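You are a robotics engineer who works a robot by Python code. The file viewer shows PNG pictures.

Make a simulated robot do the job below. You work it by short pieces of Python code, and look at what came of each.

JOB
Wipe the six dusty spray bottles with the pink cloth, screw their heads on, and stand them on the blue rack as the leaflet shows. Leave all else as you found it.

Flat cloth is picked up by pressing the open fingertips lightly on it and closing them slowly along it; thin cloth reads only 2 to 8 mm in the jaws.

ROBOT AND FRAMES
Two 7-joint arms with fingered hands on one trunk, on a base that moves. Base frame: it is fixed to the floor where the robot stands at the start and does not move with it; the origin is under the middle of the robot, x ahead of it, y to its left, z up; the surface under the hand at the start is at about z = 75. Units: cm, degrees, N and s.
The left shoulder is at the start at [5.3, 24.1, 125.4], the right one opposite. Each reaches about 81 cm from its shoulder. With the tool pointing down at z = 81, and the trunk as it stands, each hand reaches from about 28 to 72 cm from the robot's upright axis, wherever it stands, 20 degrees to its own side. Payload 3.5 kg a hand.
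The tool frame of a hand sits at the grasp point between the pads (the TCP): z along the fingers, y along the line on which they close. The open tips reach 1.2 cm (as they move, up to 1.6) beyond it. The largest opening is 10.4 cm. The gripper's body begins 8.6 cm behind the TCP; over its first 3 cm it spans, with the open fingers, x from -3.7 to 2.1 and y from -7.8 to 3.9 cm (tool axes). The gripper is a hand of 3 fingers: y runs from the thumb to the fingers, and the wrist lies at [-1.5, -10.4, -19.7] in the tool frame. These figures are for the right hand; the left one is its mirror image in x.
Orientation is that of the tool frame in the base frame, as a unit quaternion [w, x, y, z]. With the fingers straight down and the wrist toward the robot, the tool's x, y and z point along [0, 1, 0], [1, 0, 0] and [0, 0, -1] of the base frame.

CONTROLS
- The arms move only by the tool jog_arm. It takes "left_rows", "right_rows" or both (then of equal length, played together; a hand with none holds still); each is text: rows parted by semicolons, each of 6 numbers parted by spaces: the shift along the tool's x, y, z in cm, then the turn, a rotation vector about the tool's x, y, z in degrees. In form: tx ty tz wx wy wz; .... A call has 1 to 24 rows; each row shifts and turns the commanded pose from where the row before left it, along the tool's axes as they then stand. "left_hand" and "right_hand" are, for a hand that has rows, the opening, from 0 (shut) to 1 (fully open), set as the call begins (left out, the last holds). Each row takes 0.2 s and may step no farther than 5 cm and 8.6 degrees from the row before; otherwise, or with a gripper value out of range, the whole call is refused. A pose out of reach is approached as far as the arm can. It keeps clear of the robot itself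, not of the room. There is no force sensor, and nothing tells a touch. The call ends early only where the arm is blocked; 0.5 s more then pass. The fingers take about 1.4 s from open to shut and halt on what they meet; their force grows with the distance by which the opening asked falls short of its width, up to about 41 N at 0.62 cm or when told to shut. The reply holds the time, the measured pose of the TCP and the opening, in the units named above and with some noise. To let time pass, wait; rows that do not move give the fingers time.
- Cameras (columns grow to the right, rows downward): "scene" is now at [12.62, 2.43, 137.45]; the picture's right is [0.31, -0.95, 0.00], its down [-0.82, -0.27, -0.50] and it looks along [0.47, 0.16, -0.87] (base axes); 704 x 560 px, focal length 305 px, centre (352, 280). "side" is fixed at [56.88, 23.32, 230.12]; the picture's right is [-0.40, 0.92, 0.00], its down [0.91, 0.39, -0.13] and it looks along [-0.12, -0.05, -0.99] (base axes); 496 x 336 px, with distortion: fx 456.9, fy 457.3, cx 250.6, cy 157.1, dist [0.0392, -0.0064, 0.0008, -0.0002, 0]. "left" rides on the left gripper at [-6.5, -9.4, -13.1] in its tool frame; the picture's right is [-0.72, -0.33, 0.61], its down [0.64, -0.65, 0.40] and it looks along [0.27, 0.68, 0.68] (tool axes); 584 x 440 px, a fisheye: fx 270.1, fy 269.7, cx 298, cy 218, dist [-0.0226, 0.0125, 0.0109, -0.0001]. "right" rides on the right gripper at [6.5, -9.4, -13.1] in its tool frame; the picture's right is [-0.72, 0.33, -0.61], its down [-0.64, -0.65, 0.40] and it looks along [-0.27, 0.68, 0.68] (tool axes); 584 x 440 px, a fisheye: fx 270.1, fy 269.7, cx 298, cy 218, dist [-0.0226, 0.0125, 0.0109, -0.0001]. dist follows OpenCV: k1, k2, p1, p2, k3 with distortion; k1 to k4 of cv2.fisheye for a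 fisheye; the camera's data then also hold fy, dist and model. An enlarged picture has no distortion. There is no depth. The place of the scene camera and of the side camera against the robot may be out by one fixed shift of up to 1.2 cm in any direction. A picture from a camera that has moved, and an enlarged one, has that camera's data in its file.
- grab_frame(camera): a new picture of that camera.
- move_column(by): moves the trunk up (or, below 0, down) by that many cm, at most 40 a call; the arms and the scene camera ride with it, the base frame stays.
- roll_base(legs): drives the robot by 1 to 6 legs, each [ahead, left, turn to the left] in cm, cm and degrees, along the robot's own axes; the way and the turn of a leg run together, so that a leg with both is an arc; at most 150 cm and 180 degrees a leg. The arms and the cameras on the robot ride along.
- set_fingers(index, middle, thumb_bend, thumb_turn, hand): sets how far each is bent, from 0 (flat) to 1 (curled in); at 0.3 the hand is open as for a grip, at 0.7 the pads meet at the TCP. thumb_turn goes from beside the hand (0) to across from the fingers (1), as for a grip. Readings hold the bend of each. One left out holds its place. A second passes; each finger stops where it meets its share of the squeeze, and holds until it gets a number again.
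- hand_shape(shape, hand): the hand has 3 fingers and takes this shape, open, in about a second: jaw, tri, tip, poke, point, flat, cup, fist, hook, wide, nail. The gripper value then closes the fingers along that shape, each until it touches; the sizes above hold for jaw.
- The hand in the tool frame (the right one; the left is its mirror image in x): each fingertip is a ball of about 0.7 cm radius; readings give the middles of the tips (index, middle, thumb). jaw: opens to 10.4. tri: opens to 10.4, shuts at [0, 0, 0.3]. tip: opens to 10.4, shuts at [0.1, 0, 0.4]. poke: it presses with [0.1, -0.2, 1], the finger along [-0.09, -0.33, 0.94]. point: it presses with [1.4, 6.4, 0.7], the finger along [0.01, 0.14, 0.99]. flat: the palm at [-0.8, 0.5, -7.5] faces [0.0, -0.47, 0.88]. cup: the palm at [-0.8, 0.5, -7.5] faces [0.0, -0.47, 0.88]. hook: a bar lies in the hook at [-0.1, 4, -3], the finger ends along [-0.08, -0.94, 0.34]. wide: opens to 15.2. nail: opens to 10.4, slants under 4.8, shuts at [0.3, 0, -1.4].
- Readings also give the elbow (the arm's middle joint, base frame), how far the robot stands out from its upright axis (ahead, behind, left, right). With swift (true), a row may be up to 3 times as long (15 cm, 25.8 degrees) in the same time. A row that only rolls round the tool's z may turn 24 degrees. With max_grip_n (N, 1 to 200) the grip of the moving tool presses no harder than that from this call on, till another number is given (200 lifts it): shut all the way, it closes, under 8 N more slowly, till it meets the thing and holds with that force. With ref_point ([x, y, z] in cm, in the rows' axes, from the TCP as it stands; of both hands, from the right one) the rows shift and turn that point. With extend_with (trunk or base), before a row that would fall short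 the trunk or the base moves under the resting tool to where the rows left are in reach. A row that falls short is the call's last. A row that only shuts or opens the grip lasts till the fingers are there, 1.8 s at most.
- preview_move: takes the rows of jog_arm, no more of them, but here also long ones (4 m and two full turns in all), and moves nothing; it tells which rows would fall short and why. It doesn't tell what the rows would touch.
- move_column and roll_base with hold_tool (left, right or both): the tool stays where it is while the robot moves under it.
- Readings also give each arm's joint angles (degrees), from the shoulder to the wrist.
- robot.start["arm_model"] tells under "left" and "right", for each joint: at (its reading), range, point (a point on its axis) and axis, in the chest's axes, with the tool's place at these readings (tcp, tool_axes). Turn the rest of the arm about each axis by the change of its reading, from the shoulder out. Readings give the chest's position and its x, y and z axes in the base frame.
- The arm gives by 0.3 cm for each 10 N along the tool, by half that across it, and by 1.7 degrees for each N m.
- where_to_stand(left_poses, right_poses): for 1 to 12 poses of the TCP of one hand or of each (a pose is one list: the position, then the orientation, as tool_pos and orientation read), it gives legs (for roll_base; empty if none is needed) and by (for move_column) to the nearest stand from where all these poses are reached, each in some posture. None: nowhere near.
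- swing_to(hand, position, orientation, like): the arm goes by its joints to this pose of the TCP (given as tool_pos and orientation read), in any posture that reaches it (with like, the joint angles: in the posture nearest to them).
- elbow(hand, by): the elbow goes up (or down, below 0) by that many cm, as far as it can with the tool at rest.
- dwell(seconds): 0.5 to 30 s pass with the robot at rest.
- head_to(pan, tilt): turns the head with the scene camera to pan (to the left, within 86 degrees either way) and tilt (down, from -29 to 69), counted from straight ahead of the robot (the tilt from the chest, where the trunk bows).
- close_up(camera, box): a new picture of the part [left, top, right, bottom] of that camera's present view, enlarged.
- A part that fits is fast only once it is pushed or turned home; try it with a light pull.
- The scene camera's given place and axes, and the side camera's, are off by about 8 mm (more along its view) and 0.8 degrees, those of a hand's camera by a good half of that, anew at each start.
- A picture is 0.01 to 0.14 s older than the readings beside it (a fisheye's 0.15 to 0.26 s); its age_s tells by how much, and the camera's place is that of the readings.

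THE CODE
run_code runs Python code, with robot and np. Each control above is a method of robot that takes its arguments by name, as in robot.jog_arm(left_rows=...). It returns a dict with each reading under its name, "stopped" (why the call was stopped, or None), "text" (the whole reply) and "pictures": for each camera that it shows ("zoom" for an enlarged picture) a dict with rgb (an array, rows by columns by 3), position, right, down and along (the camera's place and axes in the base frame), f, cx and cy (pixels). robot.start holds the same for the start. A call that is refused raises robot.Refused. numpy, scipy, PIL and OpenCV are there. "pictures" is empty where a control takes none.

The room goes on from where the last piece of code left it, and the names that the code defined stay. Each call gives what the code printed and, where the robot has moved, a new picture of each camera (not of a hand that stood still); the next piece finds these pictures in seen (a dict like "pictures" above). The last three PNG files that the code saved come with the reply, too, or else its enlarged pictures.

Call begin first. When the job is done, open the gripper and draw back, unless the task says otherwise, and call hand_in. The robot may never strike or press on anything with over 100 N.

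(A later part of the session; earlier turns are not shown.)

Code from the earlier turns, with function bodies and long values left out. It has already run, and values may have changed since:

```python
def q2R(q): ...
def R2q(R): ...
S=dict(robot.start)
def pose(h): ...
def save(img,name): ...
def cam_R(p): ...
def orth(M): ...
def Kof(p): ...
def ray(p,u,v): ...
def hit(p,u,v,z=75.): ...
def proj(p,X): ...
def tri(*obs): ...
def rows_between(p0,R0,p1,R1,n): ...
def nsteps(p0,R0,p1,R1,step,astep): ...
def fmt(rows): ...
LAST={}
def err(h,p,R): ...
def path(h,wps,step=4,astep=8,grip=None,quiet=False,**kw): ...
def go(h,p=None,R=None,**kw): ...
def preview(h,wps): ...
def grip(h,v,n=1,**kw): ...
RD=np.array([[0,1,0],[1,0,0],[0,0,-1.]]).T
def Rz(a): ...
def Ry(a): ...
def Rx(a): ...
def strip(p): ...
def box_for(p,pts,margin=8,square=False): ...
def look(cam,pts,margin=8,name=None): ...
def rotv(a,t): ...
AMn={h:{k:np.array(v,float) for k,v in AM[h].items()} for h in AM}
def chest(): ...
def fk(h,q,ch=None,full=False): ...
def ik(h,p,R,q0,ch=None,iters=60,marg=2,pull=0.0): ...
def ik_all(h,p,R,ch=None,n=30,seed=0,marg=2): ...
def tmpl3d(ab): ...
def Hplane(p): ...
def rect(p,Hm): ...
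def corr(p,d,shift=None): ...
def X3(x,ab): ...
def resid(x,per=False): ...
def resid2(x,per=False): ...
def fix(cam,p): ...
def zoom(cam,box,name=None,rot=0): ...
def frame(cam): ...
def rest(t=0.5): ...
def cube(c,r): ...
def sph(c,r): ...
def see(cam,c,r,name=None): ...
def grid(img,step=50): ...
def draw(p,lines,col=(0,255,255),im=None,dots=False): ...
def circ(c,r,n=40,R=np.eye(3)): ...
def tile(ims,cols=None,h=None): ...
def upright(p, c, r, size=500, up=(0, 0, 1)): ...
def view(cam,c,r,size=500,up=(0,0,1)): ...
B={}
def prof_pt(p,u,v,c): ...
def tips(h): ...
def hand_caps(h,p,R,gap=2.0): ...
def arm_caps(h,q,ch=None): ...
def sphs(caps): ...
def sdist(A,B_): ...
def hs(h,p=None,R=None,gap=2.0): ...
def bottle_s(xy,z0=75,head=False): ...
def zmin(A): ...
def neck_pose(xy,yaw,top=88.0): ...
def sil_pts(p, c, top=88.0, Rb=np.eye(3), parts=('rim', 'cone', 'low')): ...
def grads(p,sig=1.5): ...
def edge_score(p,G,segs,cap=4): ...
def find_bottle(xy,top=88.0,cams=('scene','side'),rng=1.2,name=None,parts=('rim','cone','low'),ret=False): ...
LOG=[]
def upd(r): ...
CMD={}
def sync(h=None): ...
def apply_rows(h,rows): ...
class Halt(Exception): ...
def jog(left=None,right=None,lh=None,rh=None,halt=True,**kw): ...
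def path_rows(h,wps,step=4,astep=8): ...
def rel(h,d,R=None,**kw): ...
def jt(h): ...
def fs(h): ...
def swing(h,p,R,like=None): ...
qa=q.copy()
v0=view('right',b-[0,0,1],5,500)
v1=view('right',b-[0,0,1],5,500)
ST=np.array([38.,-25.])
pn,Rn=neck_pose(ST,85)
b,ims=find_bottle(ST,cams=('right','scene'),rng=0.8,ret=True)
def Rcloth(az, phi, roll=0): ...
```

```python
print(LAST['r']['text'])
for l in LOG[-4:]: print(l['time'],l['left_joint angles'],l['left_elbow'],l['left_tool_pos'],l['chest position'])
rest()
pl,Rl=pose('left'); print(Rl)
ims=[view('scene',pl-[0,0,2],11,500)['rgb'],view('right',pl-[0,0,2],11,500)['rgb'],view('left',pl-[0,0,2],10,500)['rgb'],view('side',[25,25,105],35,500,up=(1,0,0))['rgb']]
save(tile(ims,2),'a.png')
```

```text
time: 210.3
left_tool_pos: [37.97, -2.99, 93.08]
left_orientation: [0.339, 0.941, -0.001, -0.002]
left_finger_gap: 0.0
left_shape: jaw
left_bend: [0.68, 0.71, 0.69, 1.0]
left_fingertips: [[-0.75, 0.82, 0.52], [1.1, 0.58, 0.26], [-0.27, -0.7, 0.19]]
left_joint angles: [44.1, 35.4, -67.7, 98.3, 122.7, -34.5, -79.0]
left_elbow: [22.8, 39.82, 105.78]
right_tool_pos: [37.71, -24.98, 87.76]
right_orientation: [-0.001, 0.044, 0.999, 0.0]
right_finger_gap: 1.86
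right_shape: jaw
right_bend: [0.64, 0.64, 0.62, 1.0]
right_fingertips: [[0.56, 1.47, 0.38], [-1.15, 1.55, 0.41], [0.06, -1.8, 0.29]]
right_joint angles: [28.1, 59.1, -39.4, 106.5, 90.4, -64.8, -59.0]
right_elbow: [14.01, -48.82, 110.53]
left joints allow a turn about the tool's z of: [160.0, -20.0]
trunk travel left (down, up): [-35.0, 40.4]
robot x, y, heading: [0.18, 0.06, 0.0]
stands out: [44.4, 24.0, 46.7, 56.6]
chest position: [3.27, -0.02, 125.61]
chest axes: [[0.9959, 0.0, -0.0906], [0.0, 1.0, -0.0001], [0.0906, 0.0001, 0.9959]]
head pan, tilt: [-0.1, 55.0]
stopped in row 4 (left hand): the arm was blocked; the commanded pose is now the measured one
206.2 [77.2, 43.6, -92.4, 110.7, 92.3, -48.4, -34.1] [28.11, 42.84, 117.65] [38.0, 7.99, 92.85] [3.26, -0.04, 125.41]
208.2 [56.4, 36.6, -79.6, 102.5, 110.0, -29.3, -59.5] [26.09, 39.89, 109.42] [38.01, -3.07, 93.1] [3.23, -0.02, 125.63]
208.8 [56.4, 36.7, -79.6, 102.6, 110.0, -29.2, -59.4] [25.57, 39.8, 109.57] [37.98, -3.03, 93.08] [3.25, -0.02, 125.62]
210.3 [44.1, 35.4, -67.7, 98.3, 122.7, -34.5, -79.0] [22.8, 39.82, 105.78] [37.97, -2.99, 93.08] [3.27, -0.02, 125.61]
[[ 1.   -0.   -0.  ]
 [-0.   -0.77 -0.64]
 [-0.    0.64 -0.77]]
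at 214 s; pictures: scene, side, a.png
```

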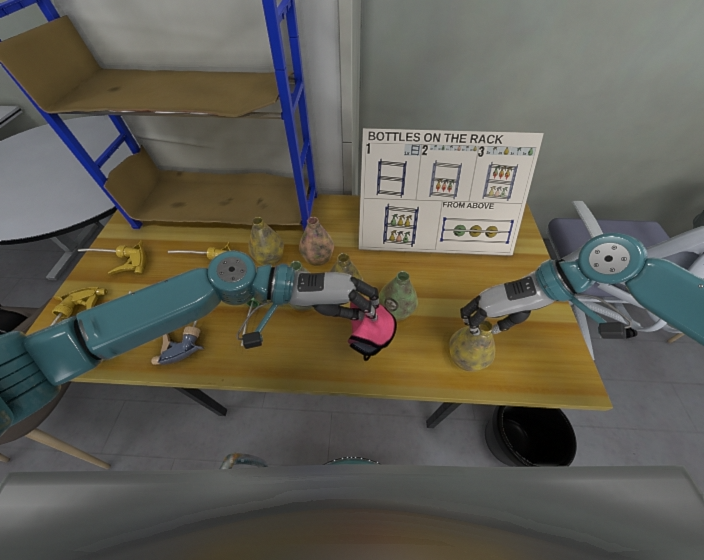

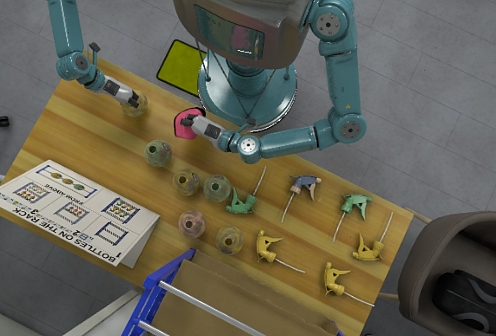

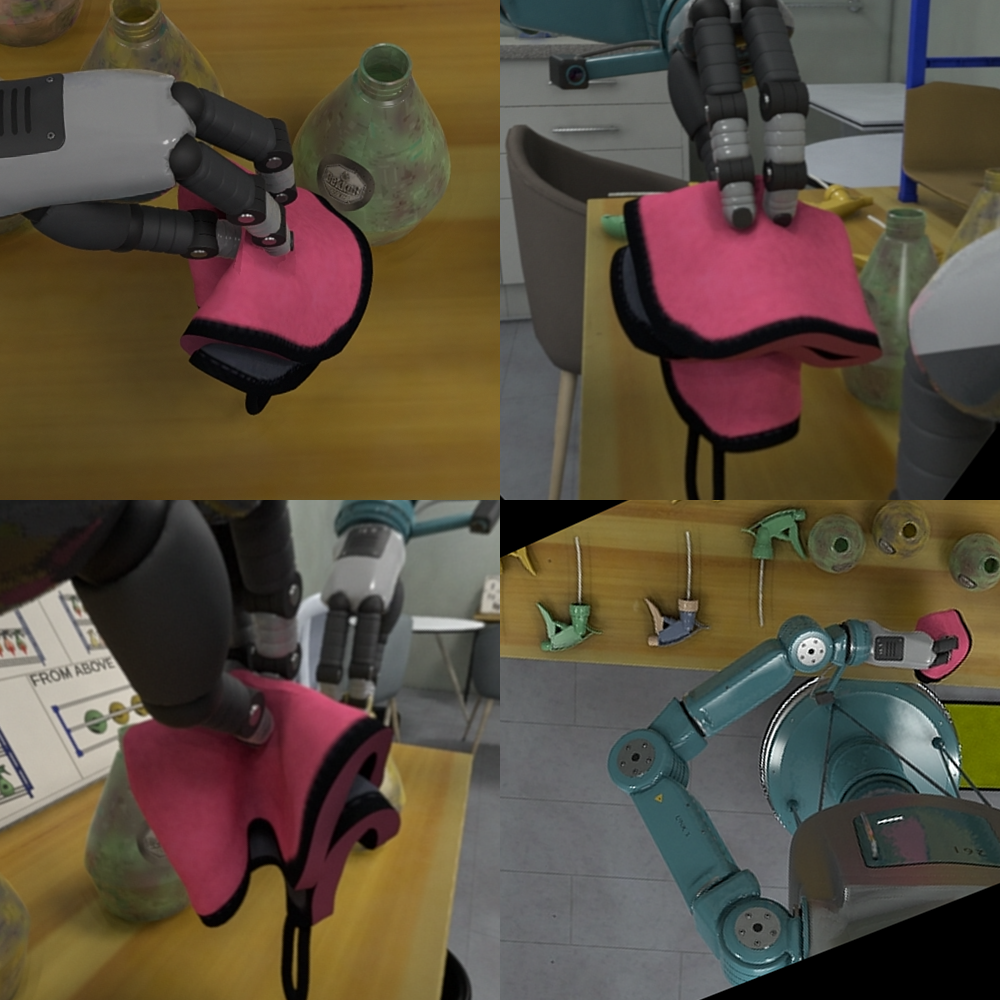

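```python
def sols(h,p,R,n=40,ch=None):
    out=ik_all(h,p,R,ch,n); rng=AMn[h]['range']; res=[]
    for q in out:
        el=fk(h,q,ch,True)[2][3]; res.append((np.min(np.minimum(q-rng[:,0],rng[:,1]-q)),q,el))
    res.sort(key=lambda t:-t[0]); return res
for P,R in [([38,-8,90],Rcloth(-90,20,-90)),([38,-20,77],Rcloth(-90,20,-90)),([36,-21,80],Rcloth(-65,20,-90))]:
    print(P,R[:,0],R[:,1],R[:,2])
    for m,q,el in sols('left',P,R)[:8]: print('  %.0f'%m,q.round(),el.round())
print(preview('left',[([38,-8,90],Rcloth(-90,20,-90))]))
```

```text
[38, -8, 90] [ 0.    0.34 -0.94] [1. 0. 0.] [ 0.   -0.94 -0.34]
  38 [ 16.  25. -58. 106.  -3. -18. 104.] [12. 34. 98.]
  31 [  57.   29. -109.  106.  133.   39.    3.] [ 27.  36. 108.]
  22 [   0.   10.  -35.  106. -142.   26. -137.] [ 5. 28. 95.]
  19 [ -7.  -4. -22. 106.  47. -38.  19.] [ 1. 21. 96.]
  16 [ -8.  -7. -19. 106.  48. -40.  16.] [ 1. 20. 96.]
  12 [  -7.   -3.  -22.  106. -133.   37. -160.] [ 2. 21. 96.]
  12 [  73.   20. -130.  106.  -47.  -53. -160.] [ 32.  32. 113.]
  9 [   7.   17.  -45.  106. -155.   20. -114.] [ 8. 31. 96.]
[38, -20, 77] [ 0.    0.34 -0.94] [1. 0. 0.] [ 0.   -0.94 -0.34]
  21 [  35.   -2.  -94.   52.  -88.  -26. -150.] [20. 20. 99.]
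  20 [  27.   -3.  -78.   52. -106.  -18. -147.] [17. 20. 98.]
  20 [  27.   -3.  -78.   53. -107.  -18. -147.] [17. 20. 98.]
  20 [  27.   -3.  -78.   52. -107.  -18. -147.] [17. 20. 98.]
  20 [  27.   -3.  -77.   52. -107.  -18. -147.] [17. 20. 98.]
  20 [  27.   -3.  -77.   52. -107.  -18. -147.] [17. 20. 98.]
  20 [  26.   -3.  -76.   52. -109.  -17. -146.] [17. 20. 98.]
  19 [  24.   -4.  -71.   52. -117.  -15. -143.] [16. 19. 97.]
[36, -21, 80] [-0.14  0.31 -0.94] [0.91 0.42 0.  ] [ 0.4  -0.85 -0.34]
  14 [ 19.  -9. -83.  60. 108.  50.  -1.] [13. 17. 97.]
  12 [  35.  -11. -109.   60.  131.   64.    9.] [ 19.  16. 100.]
  8 [  43.  -15. -124.   60.  -35.  -71. -163.] [ 22.  14. 102.]
  8 [  44.  -15. -125.   60.  -35.  -71. -162.] [ 22.  14. 102.]
  6 [  0. -17. -49.  60.  71.  28.  -1.] [ 5. 13. 97.]
  5 [ -0. -18. -48.  60.  70.  27.  -0.] [ 4. 13. 97.]
  4 [ -2. -19. -46.  60.  66.  25.   1.] [ 4. 12. 97.]
every row is in reach
left fingertips at the last pose, as now bent (base frame): [[38.8, -8.7, 90.5], [38.5, -7.9, 88.8], [37.3, -8.3, 90.1]]
at 217 s; pictures: scene, side
```

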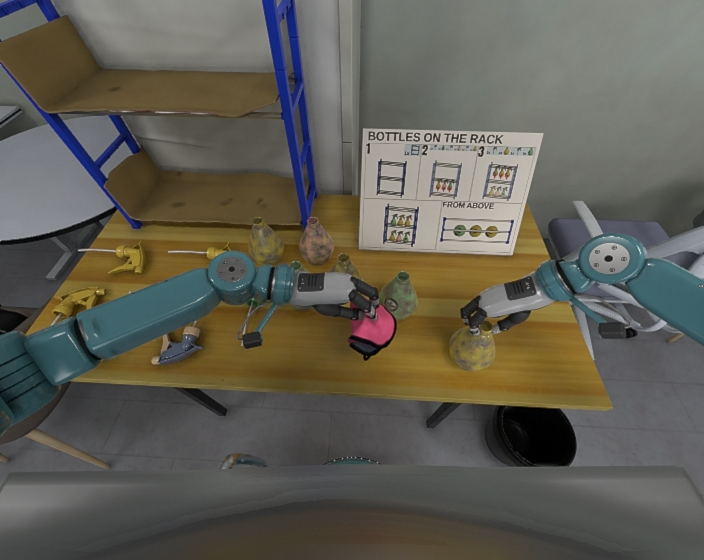

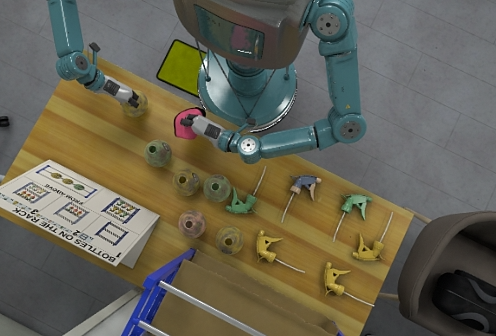

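```python
sd=frame('side')
print('mat',[hit(sd,*uv,1).round() for uv in [(175,40),(156,77),(200,97),(205,52)]])
print('base',[hit(sd,*uv,12).round() for uv in [(197,88),(297,85),(250,134)]])
print('chair',[hit(sd,*uv,60).round() for uv in [(430,222),(400,285),(470,212)]])
v=zoom('side',[140,20,310,140],'a.png')
ST=np.array([37.5,-4.])
for az in(-90,-70,-50):
  for z,r in[(86,2.5),(77,5)]:
    R=Rcloth(az,20,-90); P=np.r_[ST-r*np.array([np.cos(np.radians(az)),np.sin(np.radians(az))]),z]
    print(az,P,zmin(hs('left',P,R,0)))
    for m,q,el in [s for s in sols('left',P,R,30) if s[2][1]>27][:4]: print('  %.0f'%m,q.round(),el.round())
```

```text
mat [array([-11., -45.,   1.]), array([ 11., -46.,   1.]), array([ 11., -21.,   1.]), array([-11., -29.,   1.])]
base [array([ 10., -22.,  12.]), array([-11.,  22.,  12.]), array([21., 10., 12.])]
chair [array([32., 87., 60.]), array([58., 85., 60.]), array([23., 99., 60.])]
-90 [37.5 -1.5 86. ] 84.07953005980524
  27 [   8.   30.  -48.  102. -137.    8. -125.] [ 8. 37. 98.]
  17 [   0.   23.  -37.  102. -115.   16. -155.] [ 5. 34. 97.]
  17 [   9.   31.  -51.  102. -147.    6. -113.] [ 9. 38. 99.]
  15 [  69.   29. -132.  102.  -63.  -50. -151.] [ 29.  37. 111.]
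-90 [37.5  1.  77. ] 75.07953005980524
  44 [  30.   33.  -86.   79. -115.  -24. -128.] [ 17.  38. 101.]
  44 [  29.   33.  -86.   79. -115.  -24. -128.] [ 16.  38. 101.]
  44 [  30.   33.  -86.   79. -115.  -24. -128.] [ 17.  38. 101.]
  44 [  30.   33.  -86.   79. -114.  -24. -128.] [ 17.  38. 101.]
-70 [36.64 -1.65 86.  ] 84.07953005980524
  5 [  57.   26. -126.  108.  -48.  -72. -167.] [ 26.  35. 107.]
  3 [ 20.  33. -79. 107. -58. -43. 169.] [ 13.  38. 100.]
  3 [  54.   28. -122.  108.  -49.  -69. -169.] [ 25.  36. 106.]
  2 [-14.  11. -33. 108. 162.  12. -85.] [-2. 28. 96.]
-70 [35.79  0.7  77.  ] 75.07953005980524
  17 [ -10.   13.  -35.   86. -147.   -9. -132.] [-0. 29. 96.]
  15 [  40.   27. -115.   86.  -66.  -60. -157.] [ 20.  35. 102.]
  12 [  -3.   20.  -48.   86. -109.  -17. -160.] [ 3. 33. 96.]
  12 [  -3.   20.  -48.   86. -109.  -17. -160.] [ 3. 33. 96.]
-50 [35.89 -2.08 86.  ] 84.07953005980524
  39 [ 11.  21. -77. 105. 116.  65. -14.] [ 9. 32. 97.]
  7 [  54.   12. -128.  105.  -34. -100. -165.] [ 27.  28. 104.]
  3 [ 17.  22. -84. 105. -61. -71. 169.] [12. 33. 97.]
  2 [ 19.  23. -87. 105. -60. -73. 170.] [13. 33. 97.]
-50 [34.29 -0.17 77.  ] 75.07953005980524
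  41 [  5.  18. -73.  84. 100.  57.   5.] [ 6. 31. 96.]
  10 [  34.   16. -116.   84.  -52.  -85. -162.] [19. 30. 99.]
at 219 s; pictures: a.png
```

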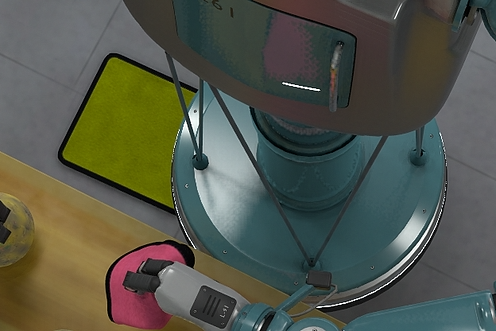

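```python
go('left',[40,18,98],Rcloth(-60,60),step=3,astep=5); print(jt('left'))
ST=np.array([38.,-5.])
rel('right',[0,0,1.5],step=0.5)
pn,Rn=neck_pose(ST,85)
path('right',[([36.5,-15,89.1],Rn),(pn+[0,0,1.5],Rn)],step=2)
r=upd(robot.roll_base(legs=[[-10,0,0]],hold_tool='both')); print(r['text'])
rest(); sync(); go('right',pn,Rn,step=0.5); rest(); print(fs('right'))
b,ims=find_bottle(ST,cams=('right','scene','side'),rng=0.8,ret=True); print(b)
b2,ims2=find_bottle(B['G1'],cams=('scene',),rng=1.0,ret=True); print(b2,B['G1'])
save(tile(ims+ims2,2,450),'a.png')
```

```text
STOPPED: stopped in row 3 (left hand): the arm was blocked; the commanded pose is now the measured one
Traceback (most recent call last):
  File "code42", line 2, in <module>
    go('left',[40,18,98],Rcloth(-60,60),step=3,astep=5); print(jt('left'))
    ~~^^^^^^^^^^^^^^^^^^^^^^^^^^^^^^^^^^^^^^^^^^^^^^^^^
  File "code4", line 42, in go
    def go(h,p=None,R=None,**kw): return path(h,[(p,R)],**kw)
                                         ~~~~^^^^^^^^^^^^^^^^
  File "code4", line 38, in path
    r=jog(**{h:rows,('lh' if h=='left' else 'rh'):grip},**kw)
  File "code31", line 32, in jog
    if halt: raise Halt(r['stopped'])
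             ^^^^^^^^^^^^^^^^^^^^^^^^
Halt: stopped in row 3 (left hand): the arm was blocked; the commanded pose is now the measured one
at 222 s; pictures: scene, left, side
```

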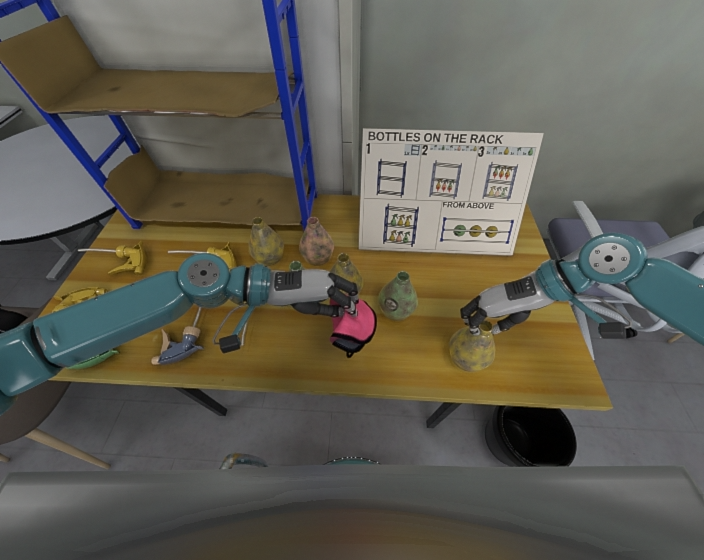

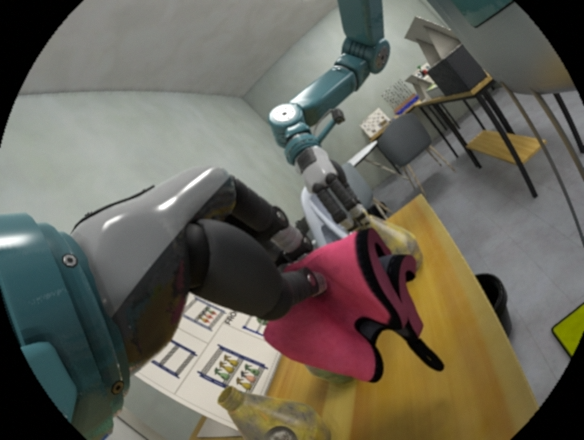

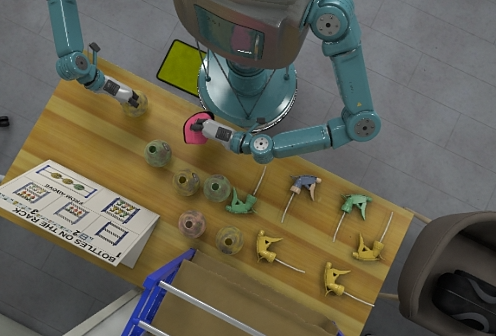

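```python
print(LAST['r']['text'])
for i in range(4):
    p0,R0=CMD['left']; rows=rows_between(p0,R0,np.array([40,18,98.]),Rcloth(-60,60),12)[:1]
    r=jog(left=rows,halt=False); print(S['time'],r['stopped'],jt('left'),pose('left')[0]-CMD['left'][0],S['chest position'],S['left_finger_gap'])
```

```text
time: 221.7
left_tool_pos: [38.37, 0.41, 93.8]
left_orientation: [0.328, 0.944, 0.04, 0.01]
left_finger_gap: 0.0
left_shape: jaw
left_bend: [0.68, 0.71, 0.69, 1.0]
left_fingertips: [[-0.75, 0.82, 0.52], [1.1, 0.58, 0.26], [-0.27, -0.7, 0.19]]
left_joint angles: [43.2, 42.5, -66.8, 104.5, 121.0, -30.4, -74.6]
left_elbow: [20.78, 42.54, 107.07]
right_tool_pos: [37.7, -24.96, 87.77]
right_orientation: [-0.001, 0.044, 0.999, 0.0]
right_finger_gap: 1.84
right_shape: jaw
right_bend: [0.64, 0.64, 0.62, 1.0]
right_fingertips: [[0.56, 1.47, 0.38], [-1.1, 1.45, 0.35], [-0.01, -1.9, 0.32]]
right_joint angles: [28.1, 59.1, -39.4, 106.5, 90.4, -64.8, -59.1]
right_elbow: [14.01, -48.82, 110.53]
left joints allow a turn about the tool's z of: [170.0, -20.0]
trunk travel left (down, up): [-35.0, 40.4]
robot x, y, heading: [0.18, 0.06, 0.0]
stands out: [43.4, 24.0, 49.8, 56.6]
chest position: [3.26, 0.0, 125.62]
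chest axes: [[0.9959, 0.0, -0.0905], [0.0, 1.0, -0.0002], [0.0905, 0.0002, 0.9959]]
head pan, tilt: [-0.1, 55.0]
stopped in row 3 (left hand): the arm was blocked; the commanded pose is now the measured one
224.6 None [ 42.7  45.4 -66.2 106.9 120.5 -28.9 -73.2] [-0.13 -0.04  0.09] [3.27, -0.03, 125.62] 0.0
225.3 None [ 42.4  48.  -65.7 108.6 120.3 -27.7 -71.6] [-0.01 -0.06  0.06] [3.27, -0.02, 125.62] 0.0
226.0 None [ 42.5  50.5 -66.  110.7 119.  -25.8 -69.3] [-0.03 -0.16  0.11] [3.27, -0.03, 125.62] 0.0
226.6 None [ 42.2  52.8 -65.5 112.2 118.7 -24.9 -68.2] [-0.01  0.01  0.09] [3.26, -0.01, 125.62] 0.0
at 227 s; pictures: scene, left, side
```

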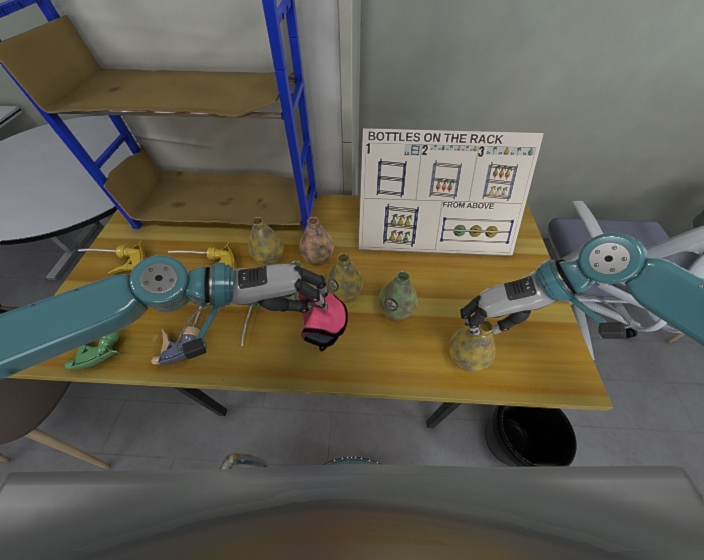

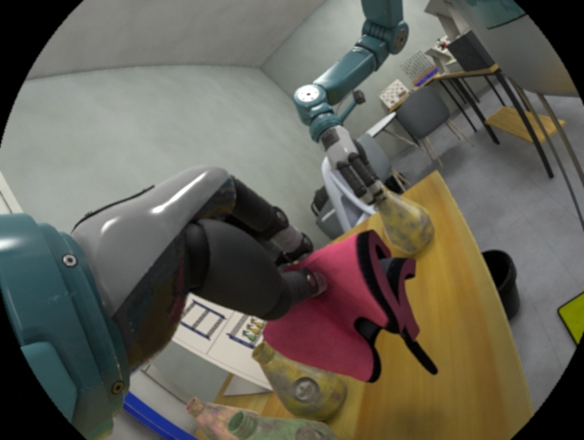

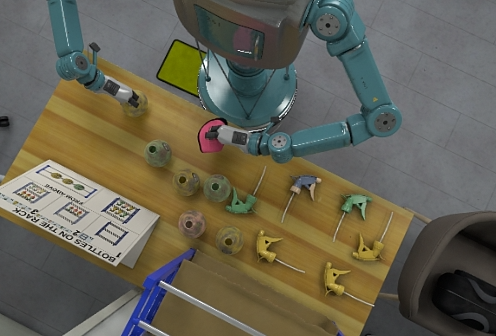

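```python
grip('left',0.0,max_grip_n=18); rest(); print(fs('left'))
r=go('left',[40,18,98],Rcloth(-60,60),step=3,astep=5,halt=False); print(jt('left'),fs('left'))
```

```text
230.2 gap 0.00 tips [[-1.43, 0.44, 0.39], [1.09, 0.45, 0.31], [-0.33, -0.81, 0.27]] bend [0.68, 0.71, 0.7, 1.0]
left at [39.83 17.85 97.92] err [-0.17 -0.15 -0.08] ang 0.2 gap 0.0
[ 39.3  76.3 -61.6 123.3 120.2 -14.5 -59.1] 231.9 gap 0.00 tips [[-0.91, 0.54, 0.49], [1.08, 0.51, 0.35], [-0.03, -0.73, 0.26]] bend [0.69, 0.71, 0.7, 1.0]
at 232 s; pictures: scene, left, side
```

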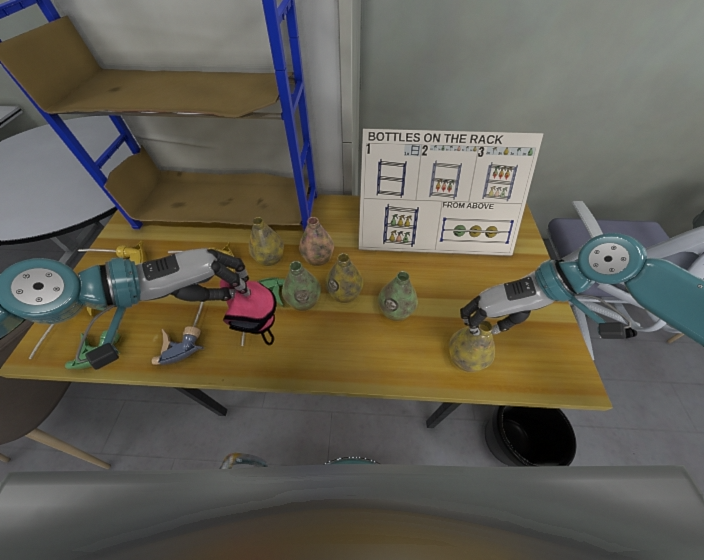

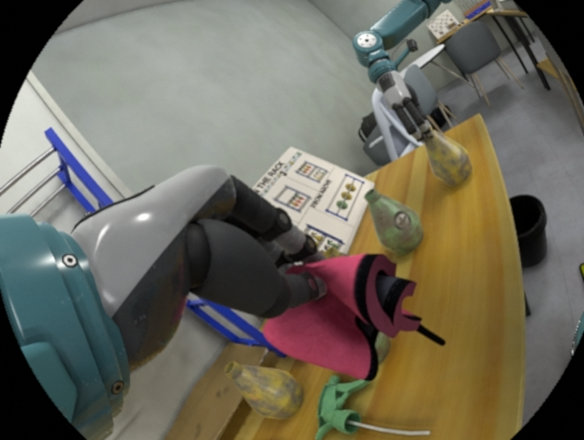

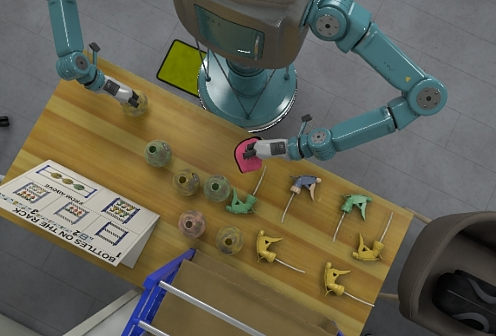

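```python
rest(1); print(fs('left')); pl,Rl=pose('left')
ims=[view('scene',pl-[0,0,2],9,500)['rgb'],view('right',pl-[0,0,2],9,500)['rgb'],view('left',pl-[0,0,1],6,500)['rgb']]
save(tile(ims),'a.png')
```

```text
235.1 gap 0.00 tips [[-0.91, 0.54, 0.49], [1.08, 0.51, 0.35], [-0.03, -0.73, 0.26]] bend [0.69, 0.71, 0.7, 1.0]
at 235 s; pictures: scene, side, a.png
```

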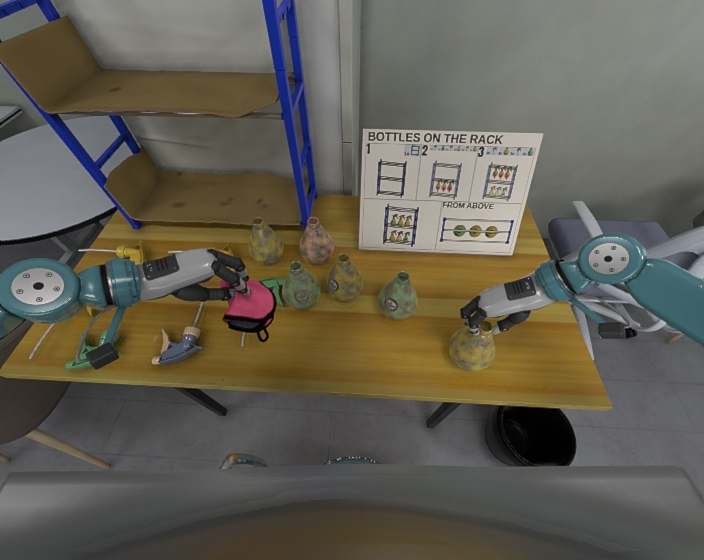

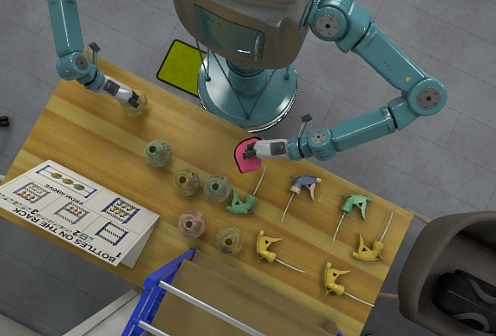

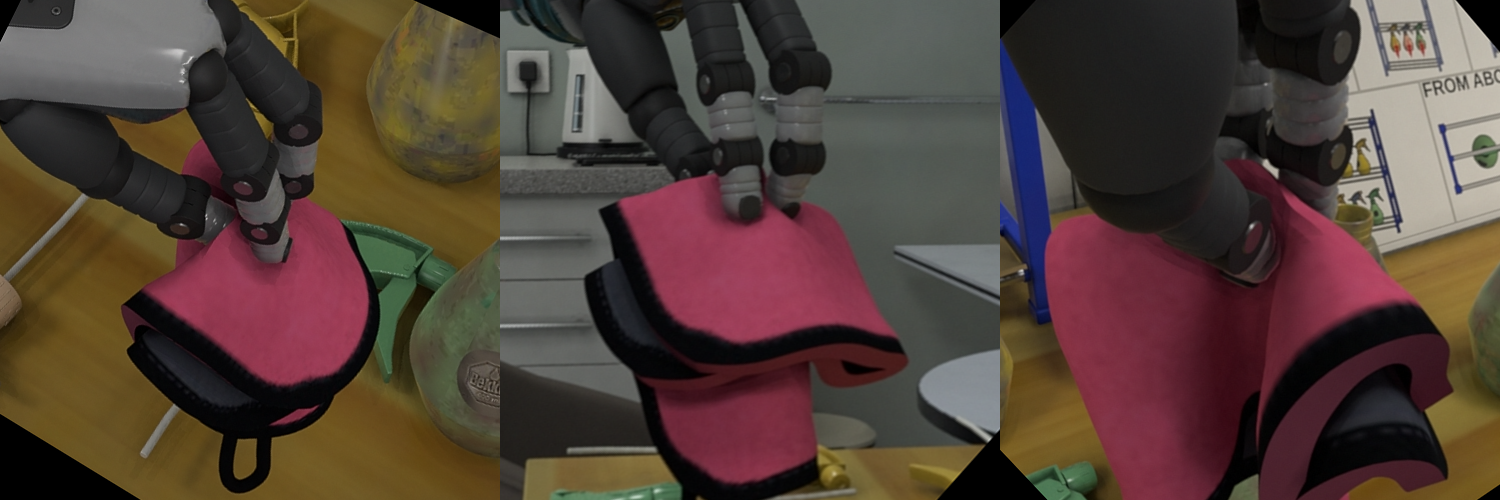

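```python
ST=np.array([38.,-5.])
rel('right',[0,0,1.5],step=0.5)
pn,Rn=neck_pose(ST,85)
path('right',[([36.5,-15,89.1],Rn),(pn+[0,0,1.5],Rn)],step=2)
r=upd(robot.roll_base(legs=[[-10,0,0]],hold_tool='both')); print(r['text'])
rest(); sync(); go('right',pn,Rn,step=0.5); rest(); print(fs('right'))
b,ims=find_bottle(ST,cams=('right','scene','side'),rng=0.8,ret=True); print(b)
b2,ims2=find_bottle(B['G1'],cams=('scene',),rng=1.0,ret=True); print(b2,B['G1'])
save(tile(ims+ims2,2,450),'a.png')
```

```text
right at [ 37.84 -25.    89.33] err [0.09 0.03 0.2 ] ang 0.2 gap 1.84
right at [37.83 -5.07 89.21] err [ 0.08 -0.04  0.08] ang 0.2 gap 1.84
time: 241.4
left_tool_pos: [40.0, 17.89, 98.01]
left_orientation: [0.249, 0.933, 0.251, 0.066]
left_finger_gap: 0.0
left_shape: jaw
left_bend: [0.69, 0.71, 0.7, 1.0]
left_fingertips: [[-0.91, 0.54, 0.49], [1.08, 0.51, 0.35], [-0.03, -0.73, 0.26]]
left_joint angles: [50.0, 60.9, -60.9, 101.2, 120.6, -27.7, -59.2]
left_elbow: [8.01, 49.37, 114.54]
right_tool_pos: [37.94, -5.1, 89.36]
right_orientation: [0.0, 0.043, 0.999, 0.0]
right_finger_gap: 1.85
right_shape: jaw
right_bend: [0.64, 0.64, 0.62, 1.0]
right_fingertips: [[0.55, 1.49, 0.46], [-1.19, 1.59, 0.25], [0.14, -1.96, 0.24]]
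right_joint angles: [50.1, 21.9, -51.4, 83.8, 71.4, -71.6, -43.3]
right_elbow: [16.72, -33.39, 106.38]
trunk travel left (down, up): [-35.2, 40.2]
robot x, y, heading: [-10.06, 0.25, 0.1]
stands out: [53.8, 24.0, 56.5, 40.9]
chest position: [-6.63, 0.05, 125.74]
chest axes: [[0.9959, 0.0, -0.0901], [0.0, 1.0, 0.0], [0.0901, 0.0, 0.9959]]
head pan, tilt: [-0.1, 55.0]
right at [37.86 -4.92 87.82] err [0.11 0.11 0.19] ang 0.2 gap 1.9
243.9 gap 1.88 tips [[0.44, 1.49, 0.33], [-1.04, 1.5, 0.25], [0.01, -1.82, 0.38]] bend [0.64, 0.64, 0.62, 1.0]
[37.05 -5.25 88.  ]
[ 49.91 -11.32  88.  ] [ 49.66 -11.12  88.  ]
at 244 s; pictures: scene, right, side, a.png
```

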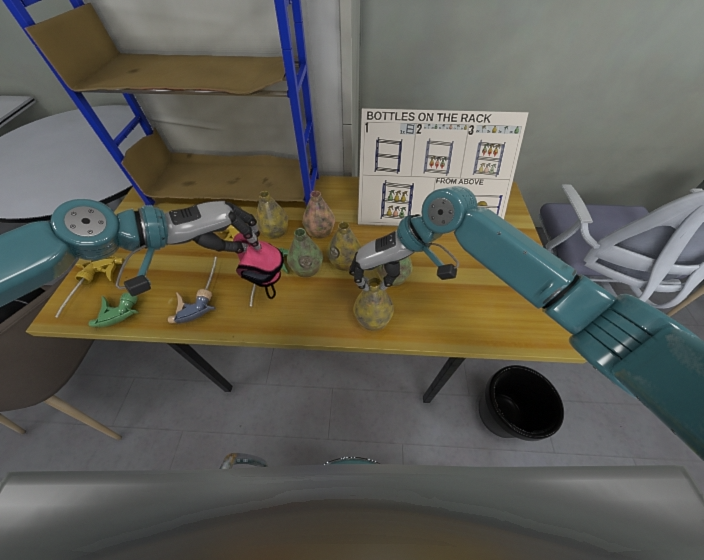

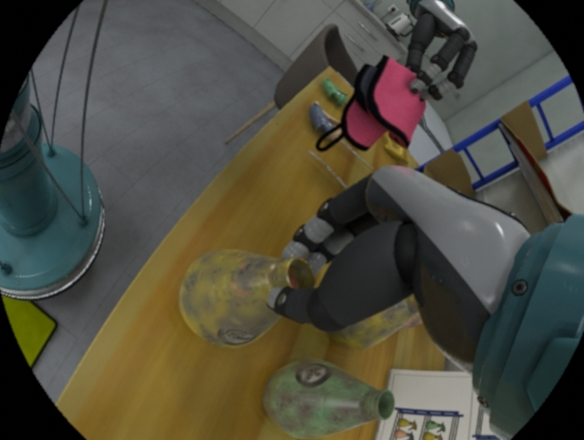

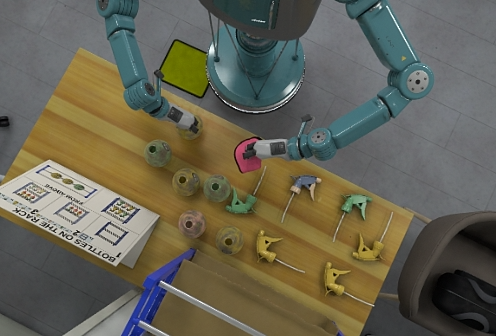

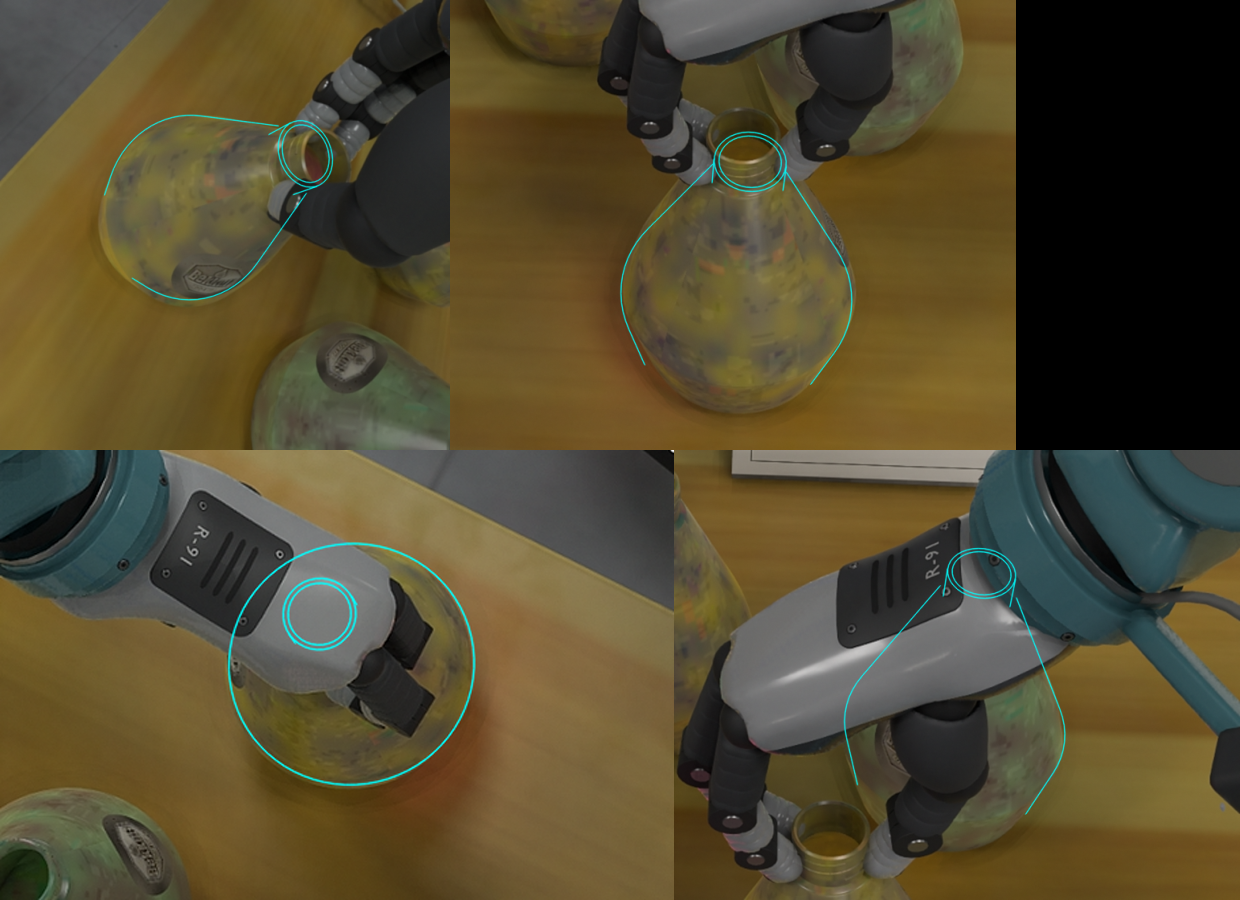

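```python
grip('right',0.27); grip('right',0.4); rest(1)
b,ims=find_bottle([37.2,-5.2],cams=('right','scene'),rng=0.8,ret=True); print(b); B['Y1']=b
R=Rcloth(-55,20,-90); P=np.array([33,14,94.])
q0=jt('left')
for m,q,el in [s for s in sols('left',P,R,40)][:10]: print('  %.0f'%m,q.round(),el.round())
q1,e=ik('left',P,R,[15,35,-77,105,116,65,-14]); print(q0,q1,e)
for t in np.linspace(0,1,6):
    p_,R_=fk('left',q0+(q1-q0)*t); A=hs('left',p_,R_); print(p_,zmin(A),A[:,0].max(),sdist(A,hs('right')))
save(tile(ims,h=450),'a.png')
```

```text
[37.05 -5.2  88.  ]
  19 [ 30.  57. -79. 125. 134.  53.  -5.] [  4.  48. 109.]
  19 [ 27.  57. -75. 125. 135.  52.  -6.] [  3.  48. 108.]
  19 [ -4.  43. -36. 125. -36. -34. 145.] [ -6.  43. 102.]
  19 [ -4.  43. -35. 125. 145.  34. -36.] [ -6.  43. 102.]
  15 [-19.  -8.   4. 125.  37. -36.  34.] [-14.  20.  97.]
  12 [  77.   48. -135.  125.  -43.  -75. -160.] [ 15.  45. 117.]
  12 [-18. -11.   6. 125.  39. -38.  29.] [-14.  19.  97.]
  12 [  77.   48. -135.  125.  -42.  -75. -160.] [ 15.  45. 117.]
  7 [ -18.  -16.    9.  125. -139.   41. -157.] [-13.  16.  98.]
  4 [ 17.  55. -63. 125. -44. -47. 168.] [  0.  47. 107.]
[ 49.9  60.9 -61.  101.2 120.6 -27.6 -59.2] [ 22.68  56.23 -69.66 124.81 134.98  49.85  -8.8 ] 0.01430094628635236
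[39.92 17.95 98.04] 96.1312511771176 41.827968182937944 16.809711899484064
[39.   14.68 97.42] 95.41017614411288 41.32311993996595 13.80244477898547
[37.93 12.62 96.98] 95.04197068296983 40.484783976255194 12.077826580776266
[36.71 11.86 96.41] 94.71456029308766 39.218975393141385 11.7552962092866
[35.16 12.37 95.46] 93.98040223081051 37.315358760847246 12.433913126852483
[33.   14.01 94.01] 92.08537625214608 34.83756261603658 13.962884352892205
at 247 s; pictures: scene, right, side, a.png
```

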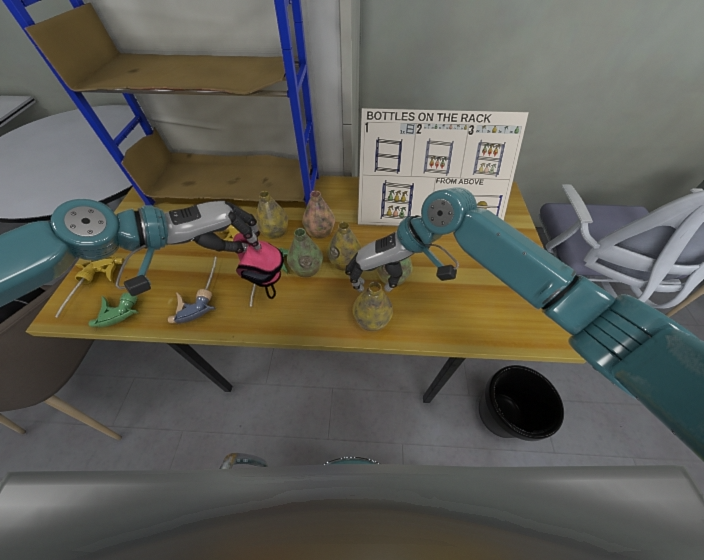

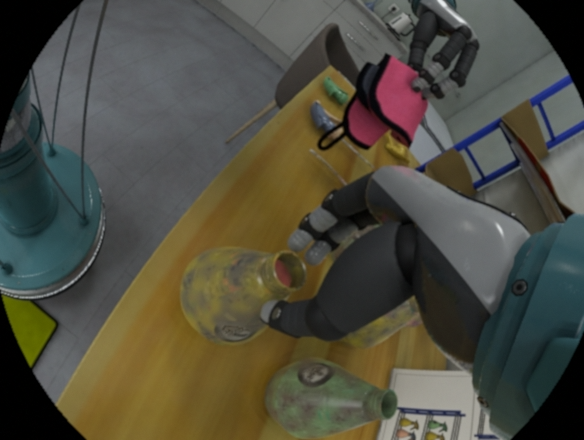

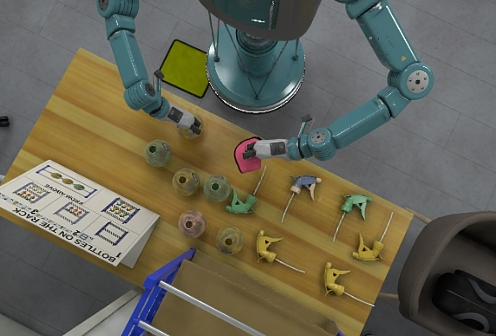

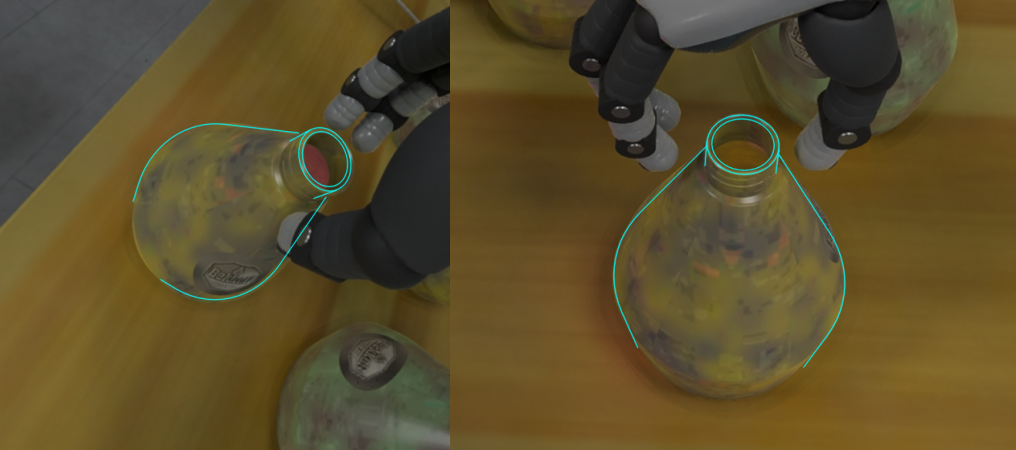

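```python
swing('left',P,R,q1); rest(); print(fs('left'))
NECK=np.array([-0.25,-0.08,0.38])
def neck_close(h='right',F=12):
    grip(h,0.31); grip(h,0.0,max_grip_n=7); rest(0.5)
    if F>7: grip(h,0.0,max_grip_n=F)
    ok=1.5<S[h+'_finger_gap']<2.6
    if not ok: print('NECK GRIP?',fs(h)); raise Halt('grip')
ST=B['Y1'][:2].copy()
pn,Rn=neck_pose(ST,85); go('right',pn,Rn,step=0.5,quiet=True)
pn,Rn=neck_pose(ST,125); go('right',pn,Rn,astep=6); print(jt('right'),LAST['r']['text'].split('\n')[-9:-7])
neck_close(); print(fs('right'))
pl,Rl=pose('left')
ims=[view('scene',pl-[0,0,2],10,500)['rgb'],view('right',pl-[0,0,2],10,500)['rgb'],view('left',pl+Rl[:,2]*2,8,500)['rgb']]
save(tile(ims),'a.png')
```

```text
Traceback (most recent call last):
  File "code48", line 2, in <module>
    swing('left',P,R,q1); rest(); print(fs('left'))
    ~~~~~^^^^^^^^^^^^^^^
  File "code35", line 5, in swing
    r=upd(robot.swing_to(**a)); CMD[h]=(np.array(p,float),R.copy())
          ~~~~~~~~~~~~~~^^^^^
Refused: it found no way there; nothing moved
at 247 s; pictures: scene, side
```

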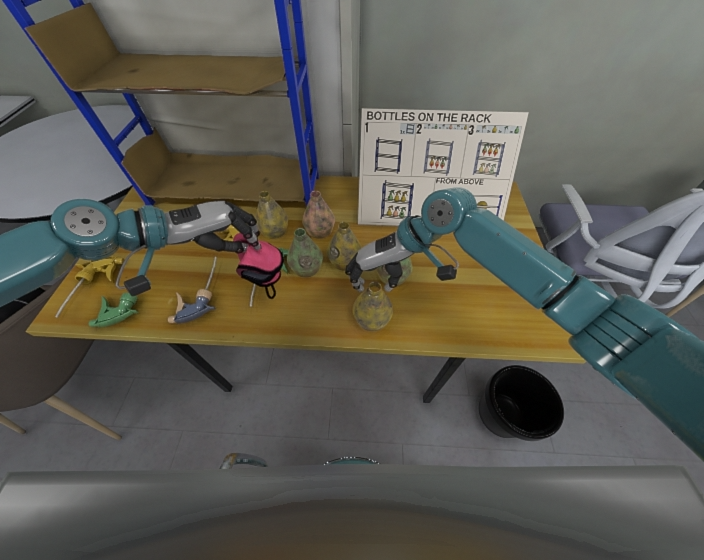

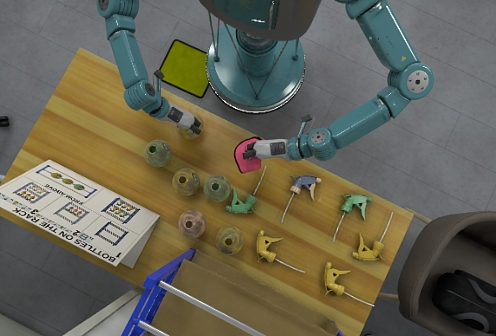

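```python
def jpath(h,q1,n=12):
    q0=jt(h); p0,R0=fk(h,q0); pc,Rc=CMD[h]; out=[]
    for t in np.linspace(0,1,n+1)[1:]:
        p_,R_=fk(h,q0+(q1-q0)*t); out.append((p_+(pc-p0)*(1-t),orth(R_)))
    return out
w=jpath('left',q1,14)
print(preview('left',w))
print(preview('left',[(P,R)]))
```

```text
every row is in reach
left fingertips at the last pose, as now bent (base frame): [[34.0, 13.7, 94.8], [33.4, 14.2, 93.0], [32.5, 13.3, 94.1]]
every row is in reach
left fingertips at the last pose, as now bent (base frame): [[34.0, 13.7, 94.8], [33.4, 14.3, 93.0], [32.5, 13.3, 94.0]]
at 247 s; pictures: scene, side
```

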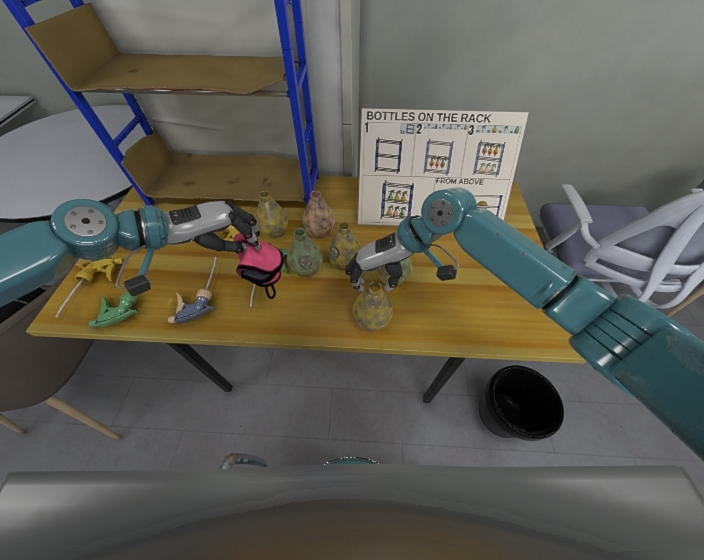

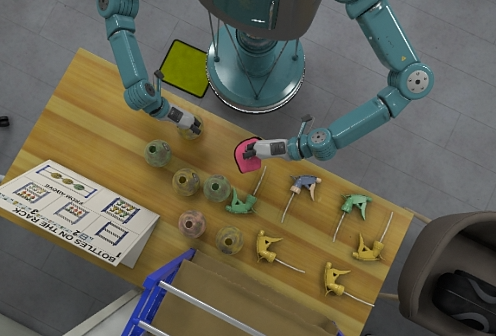

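```python
for i in range(0,14,2):
    r=path('left',w[i:i+2],step=2,astep=4,quiet=True,halt=False); print(jt('left'),S['left_elbow'])
    if r['stopped']: break
rest(); print(fs('left'))
NECK=np.array([-0.25,-0.08,0.38])
def neck_close(h='right',F=12):
    grip(h,0.31); grip(h,0.0,max_grip_n=7); rest(0.5)
    if F>7: grip(h,0.0,max_grip_n=F)
    ok=1.5<S[h+'_finger_gap']<2.6
    if not ok: print('NECK GRIP?',fs(h)); raise Halt('grip')
ST=B['Y1'][:2].copy()
pn,Rn=neck_pose(ST,85); go('right',pn,Rn,step=0.5,quiet=True)
pn,Rn=neck_pose(ST,125); go('right',pn,Rn,astep=6); print(jt('right'),[l for l in LAST['r']['text'].split('\n') if 'allow' in l])
neck_close(); print(fs('right'))
pl,Rl=pose('left')
ims=[view('scene',pl-[0,0,2],10,500)['rgb'],view('right',pl-[0,0,2],10,500)['rgb'],view('left',pl+Rl[:,2]*2,8,500)['rgb']]
save(tile(ims),'a.png')
```

```text
[ 45.7  60.2 -61.8 104.6 122.3 -16.6 -51.7] [7.37, 48.87, 113.22]
[ 42.4  59.8 -63.7 108.1 124.6  -5.4 -44.5] [6.8, 48.85, 112.39]
[ 38.3  59.1 -64.7 111.5 128.5   5.6 -39.4] [6.01, 48.56, 111.5]
[ 29.9  57.1 -60.3 114.6 132.4  14.2 -35.8] [4.21, 47.72, 109.4]
[ 22.9  55.7 -57.9 118.2 134.1  24.1 -29.6] [2.54, 47.72, 107.98]
[ 16.4  54.2 -55.8 121.3 135.7  33.4 -23.6] [0.71, 47.1, 106.48]
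[  9.6  52.2 -53.8 124.9 137.   43.5 -17.7] [-1.44, 46.53, 105.44]
256.8 gap 0.00 tips [[-0.81, 0.5, 0.4], [1.13, 0.94, 0.47], [0.4, -0.71, 0.26]] bend [0.7, 0.68, 0.7, 1.0]
right at [36.72 -5.32 87.65] err [-0.08 -0.04  0.02] ang 0.3 gap 4.05
[ 58.7  12.  -56.1  59.7  84.6 -89.  -88.4] ["right joints allow a turn about the tool's z of: [180.0, -40.0]"]
262.6 gap 1.84 tips [[0.62, 1.33, 0.41], [-1.13, 1.84, 0.43], [0.04, -1.68, 0.27]] bend [0.65, 0.62, 0.63, 1.0]
at 263 s; pictures: scene, right, left, side, a.png
```

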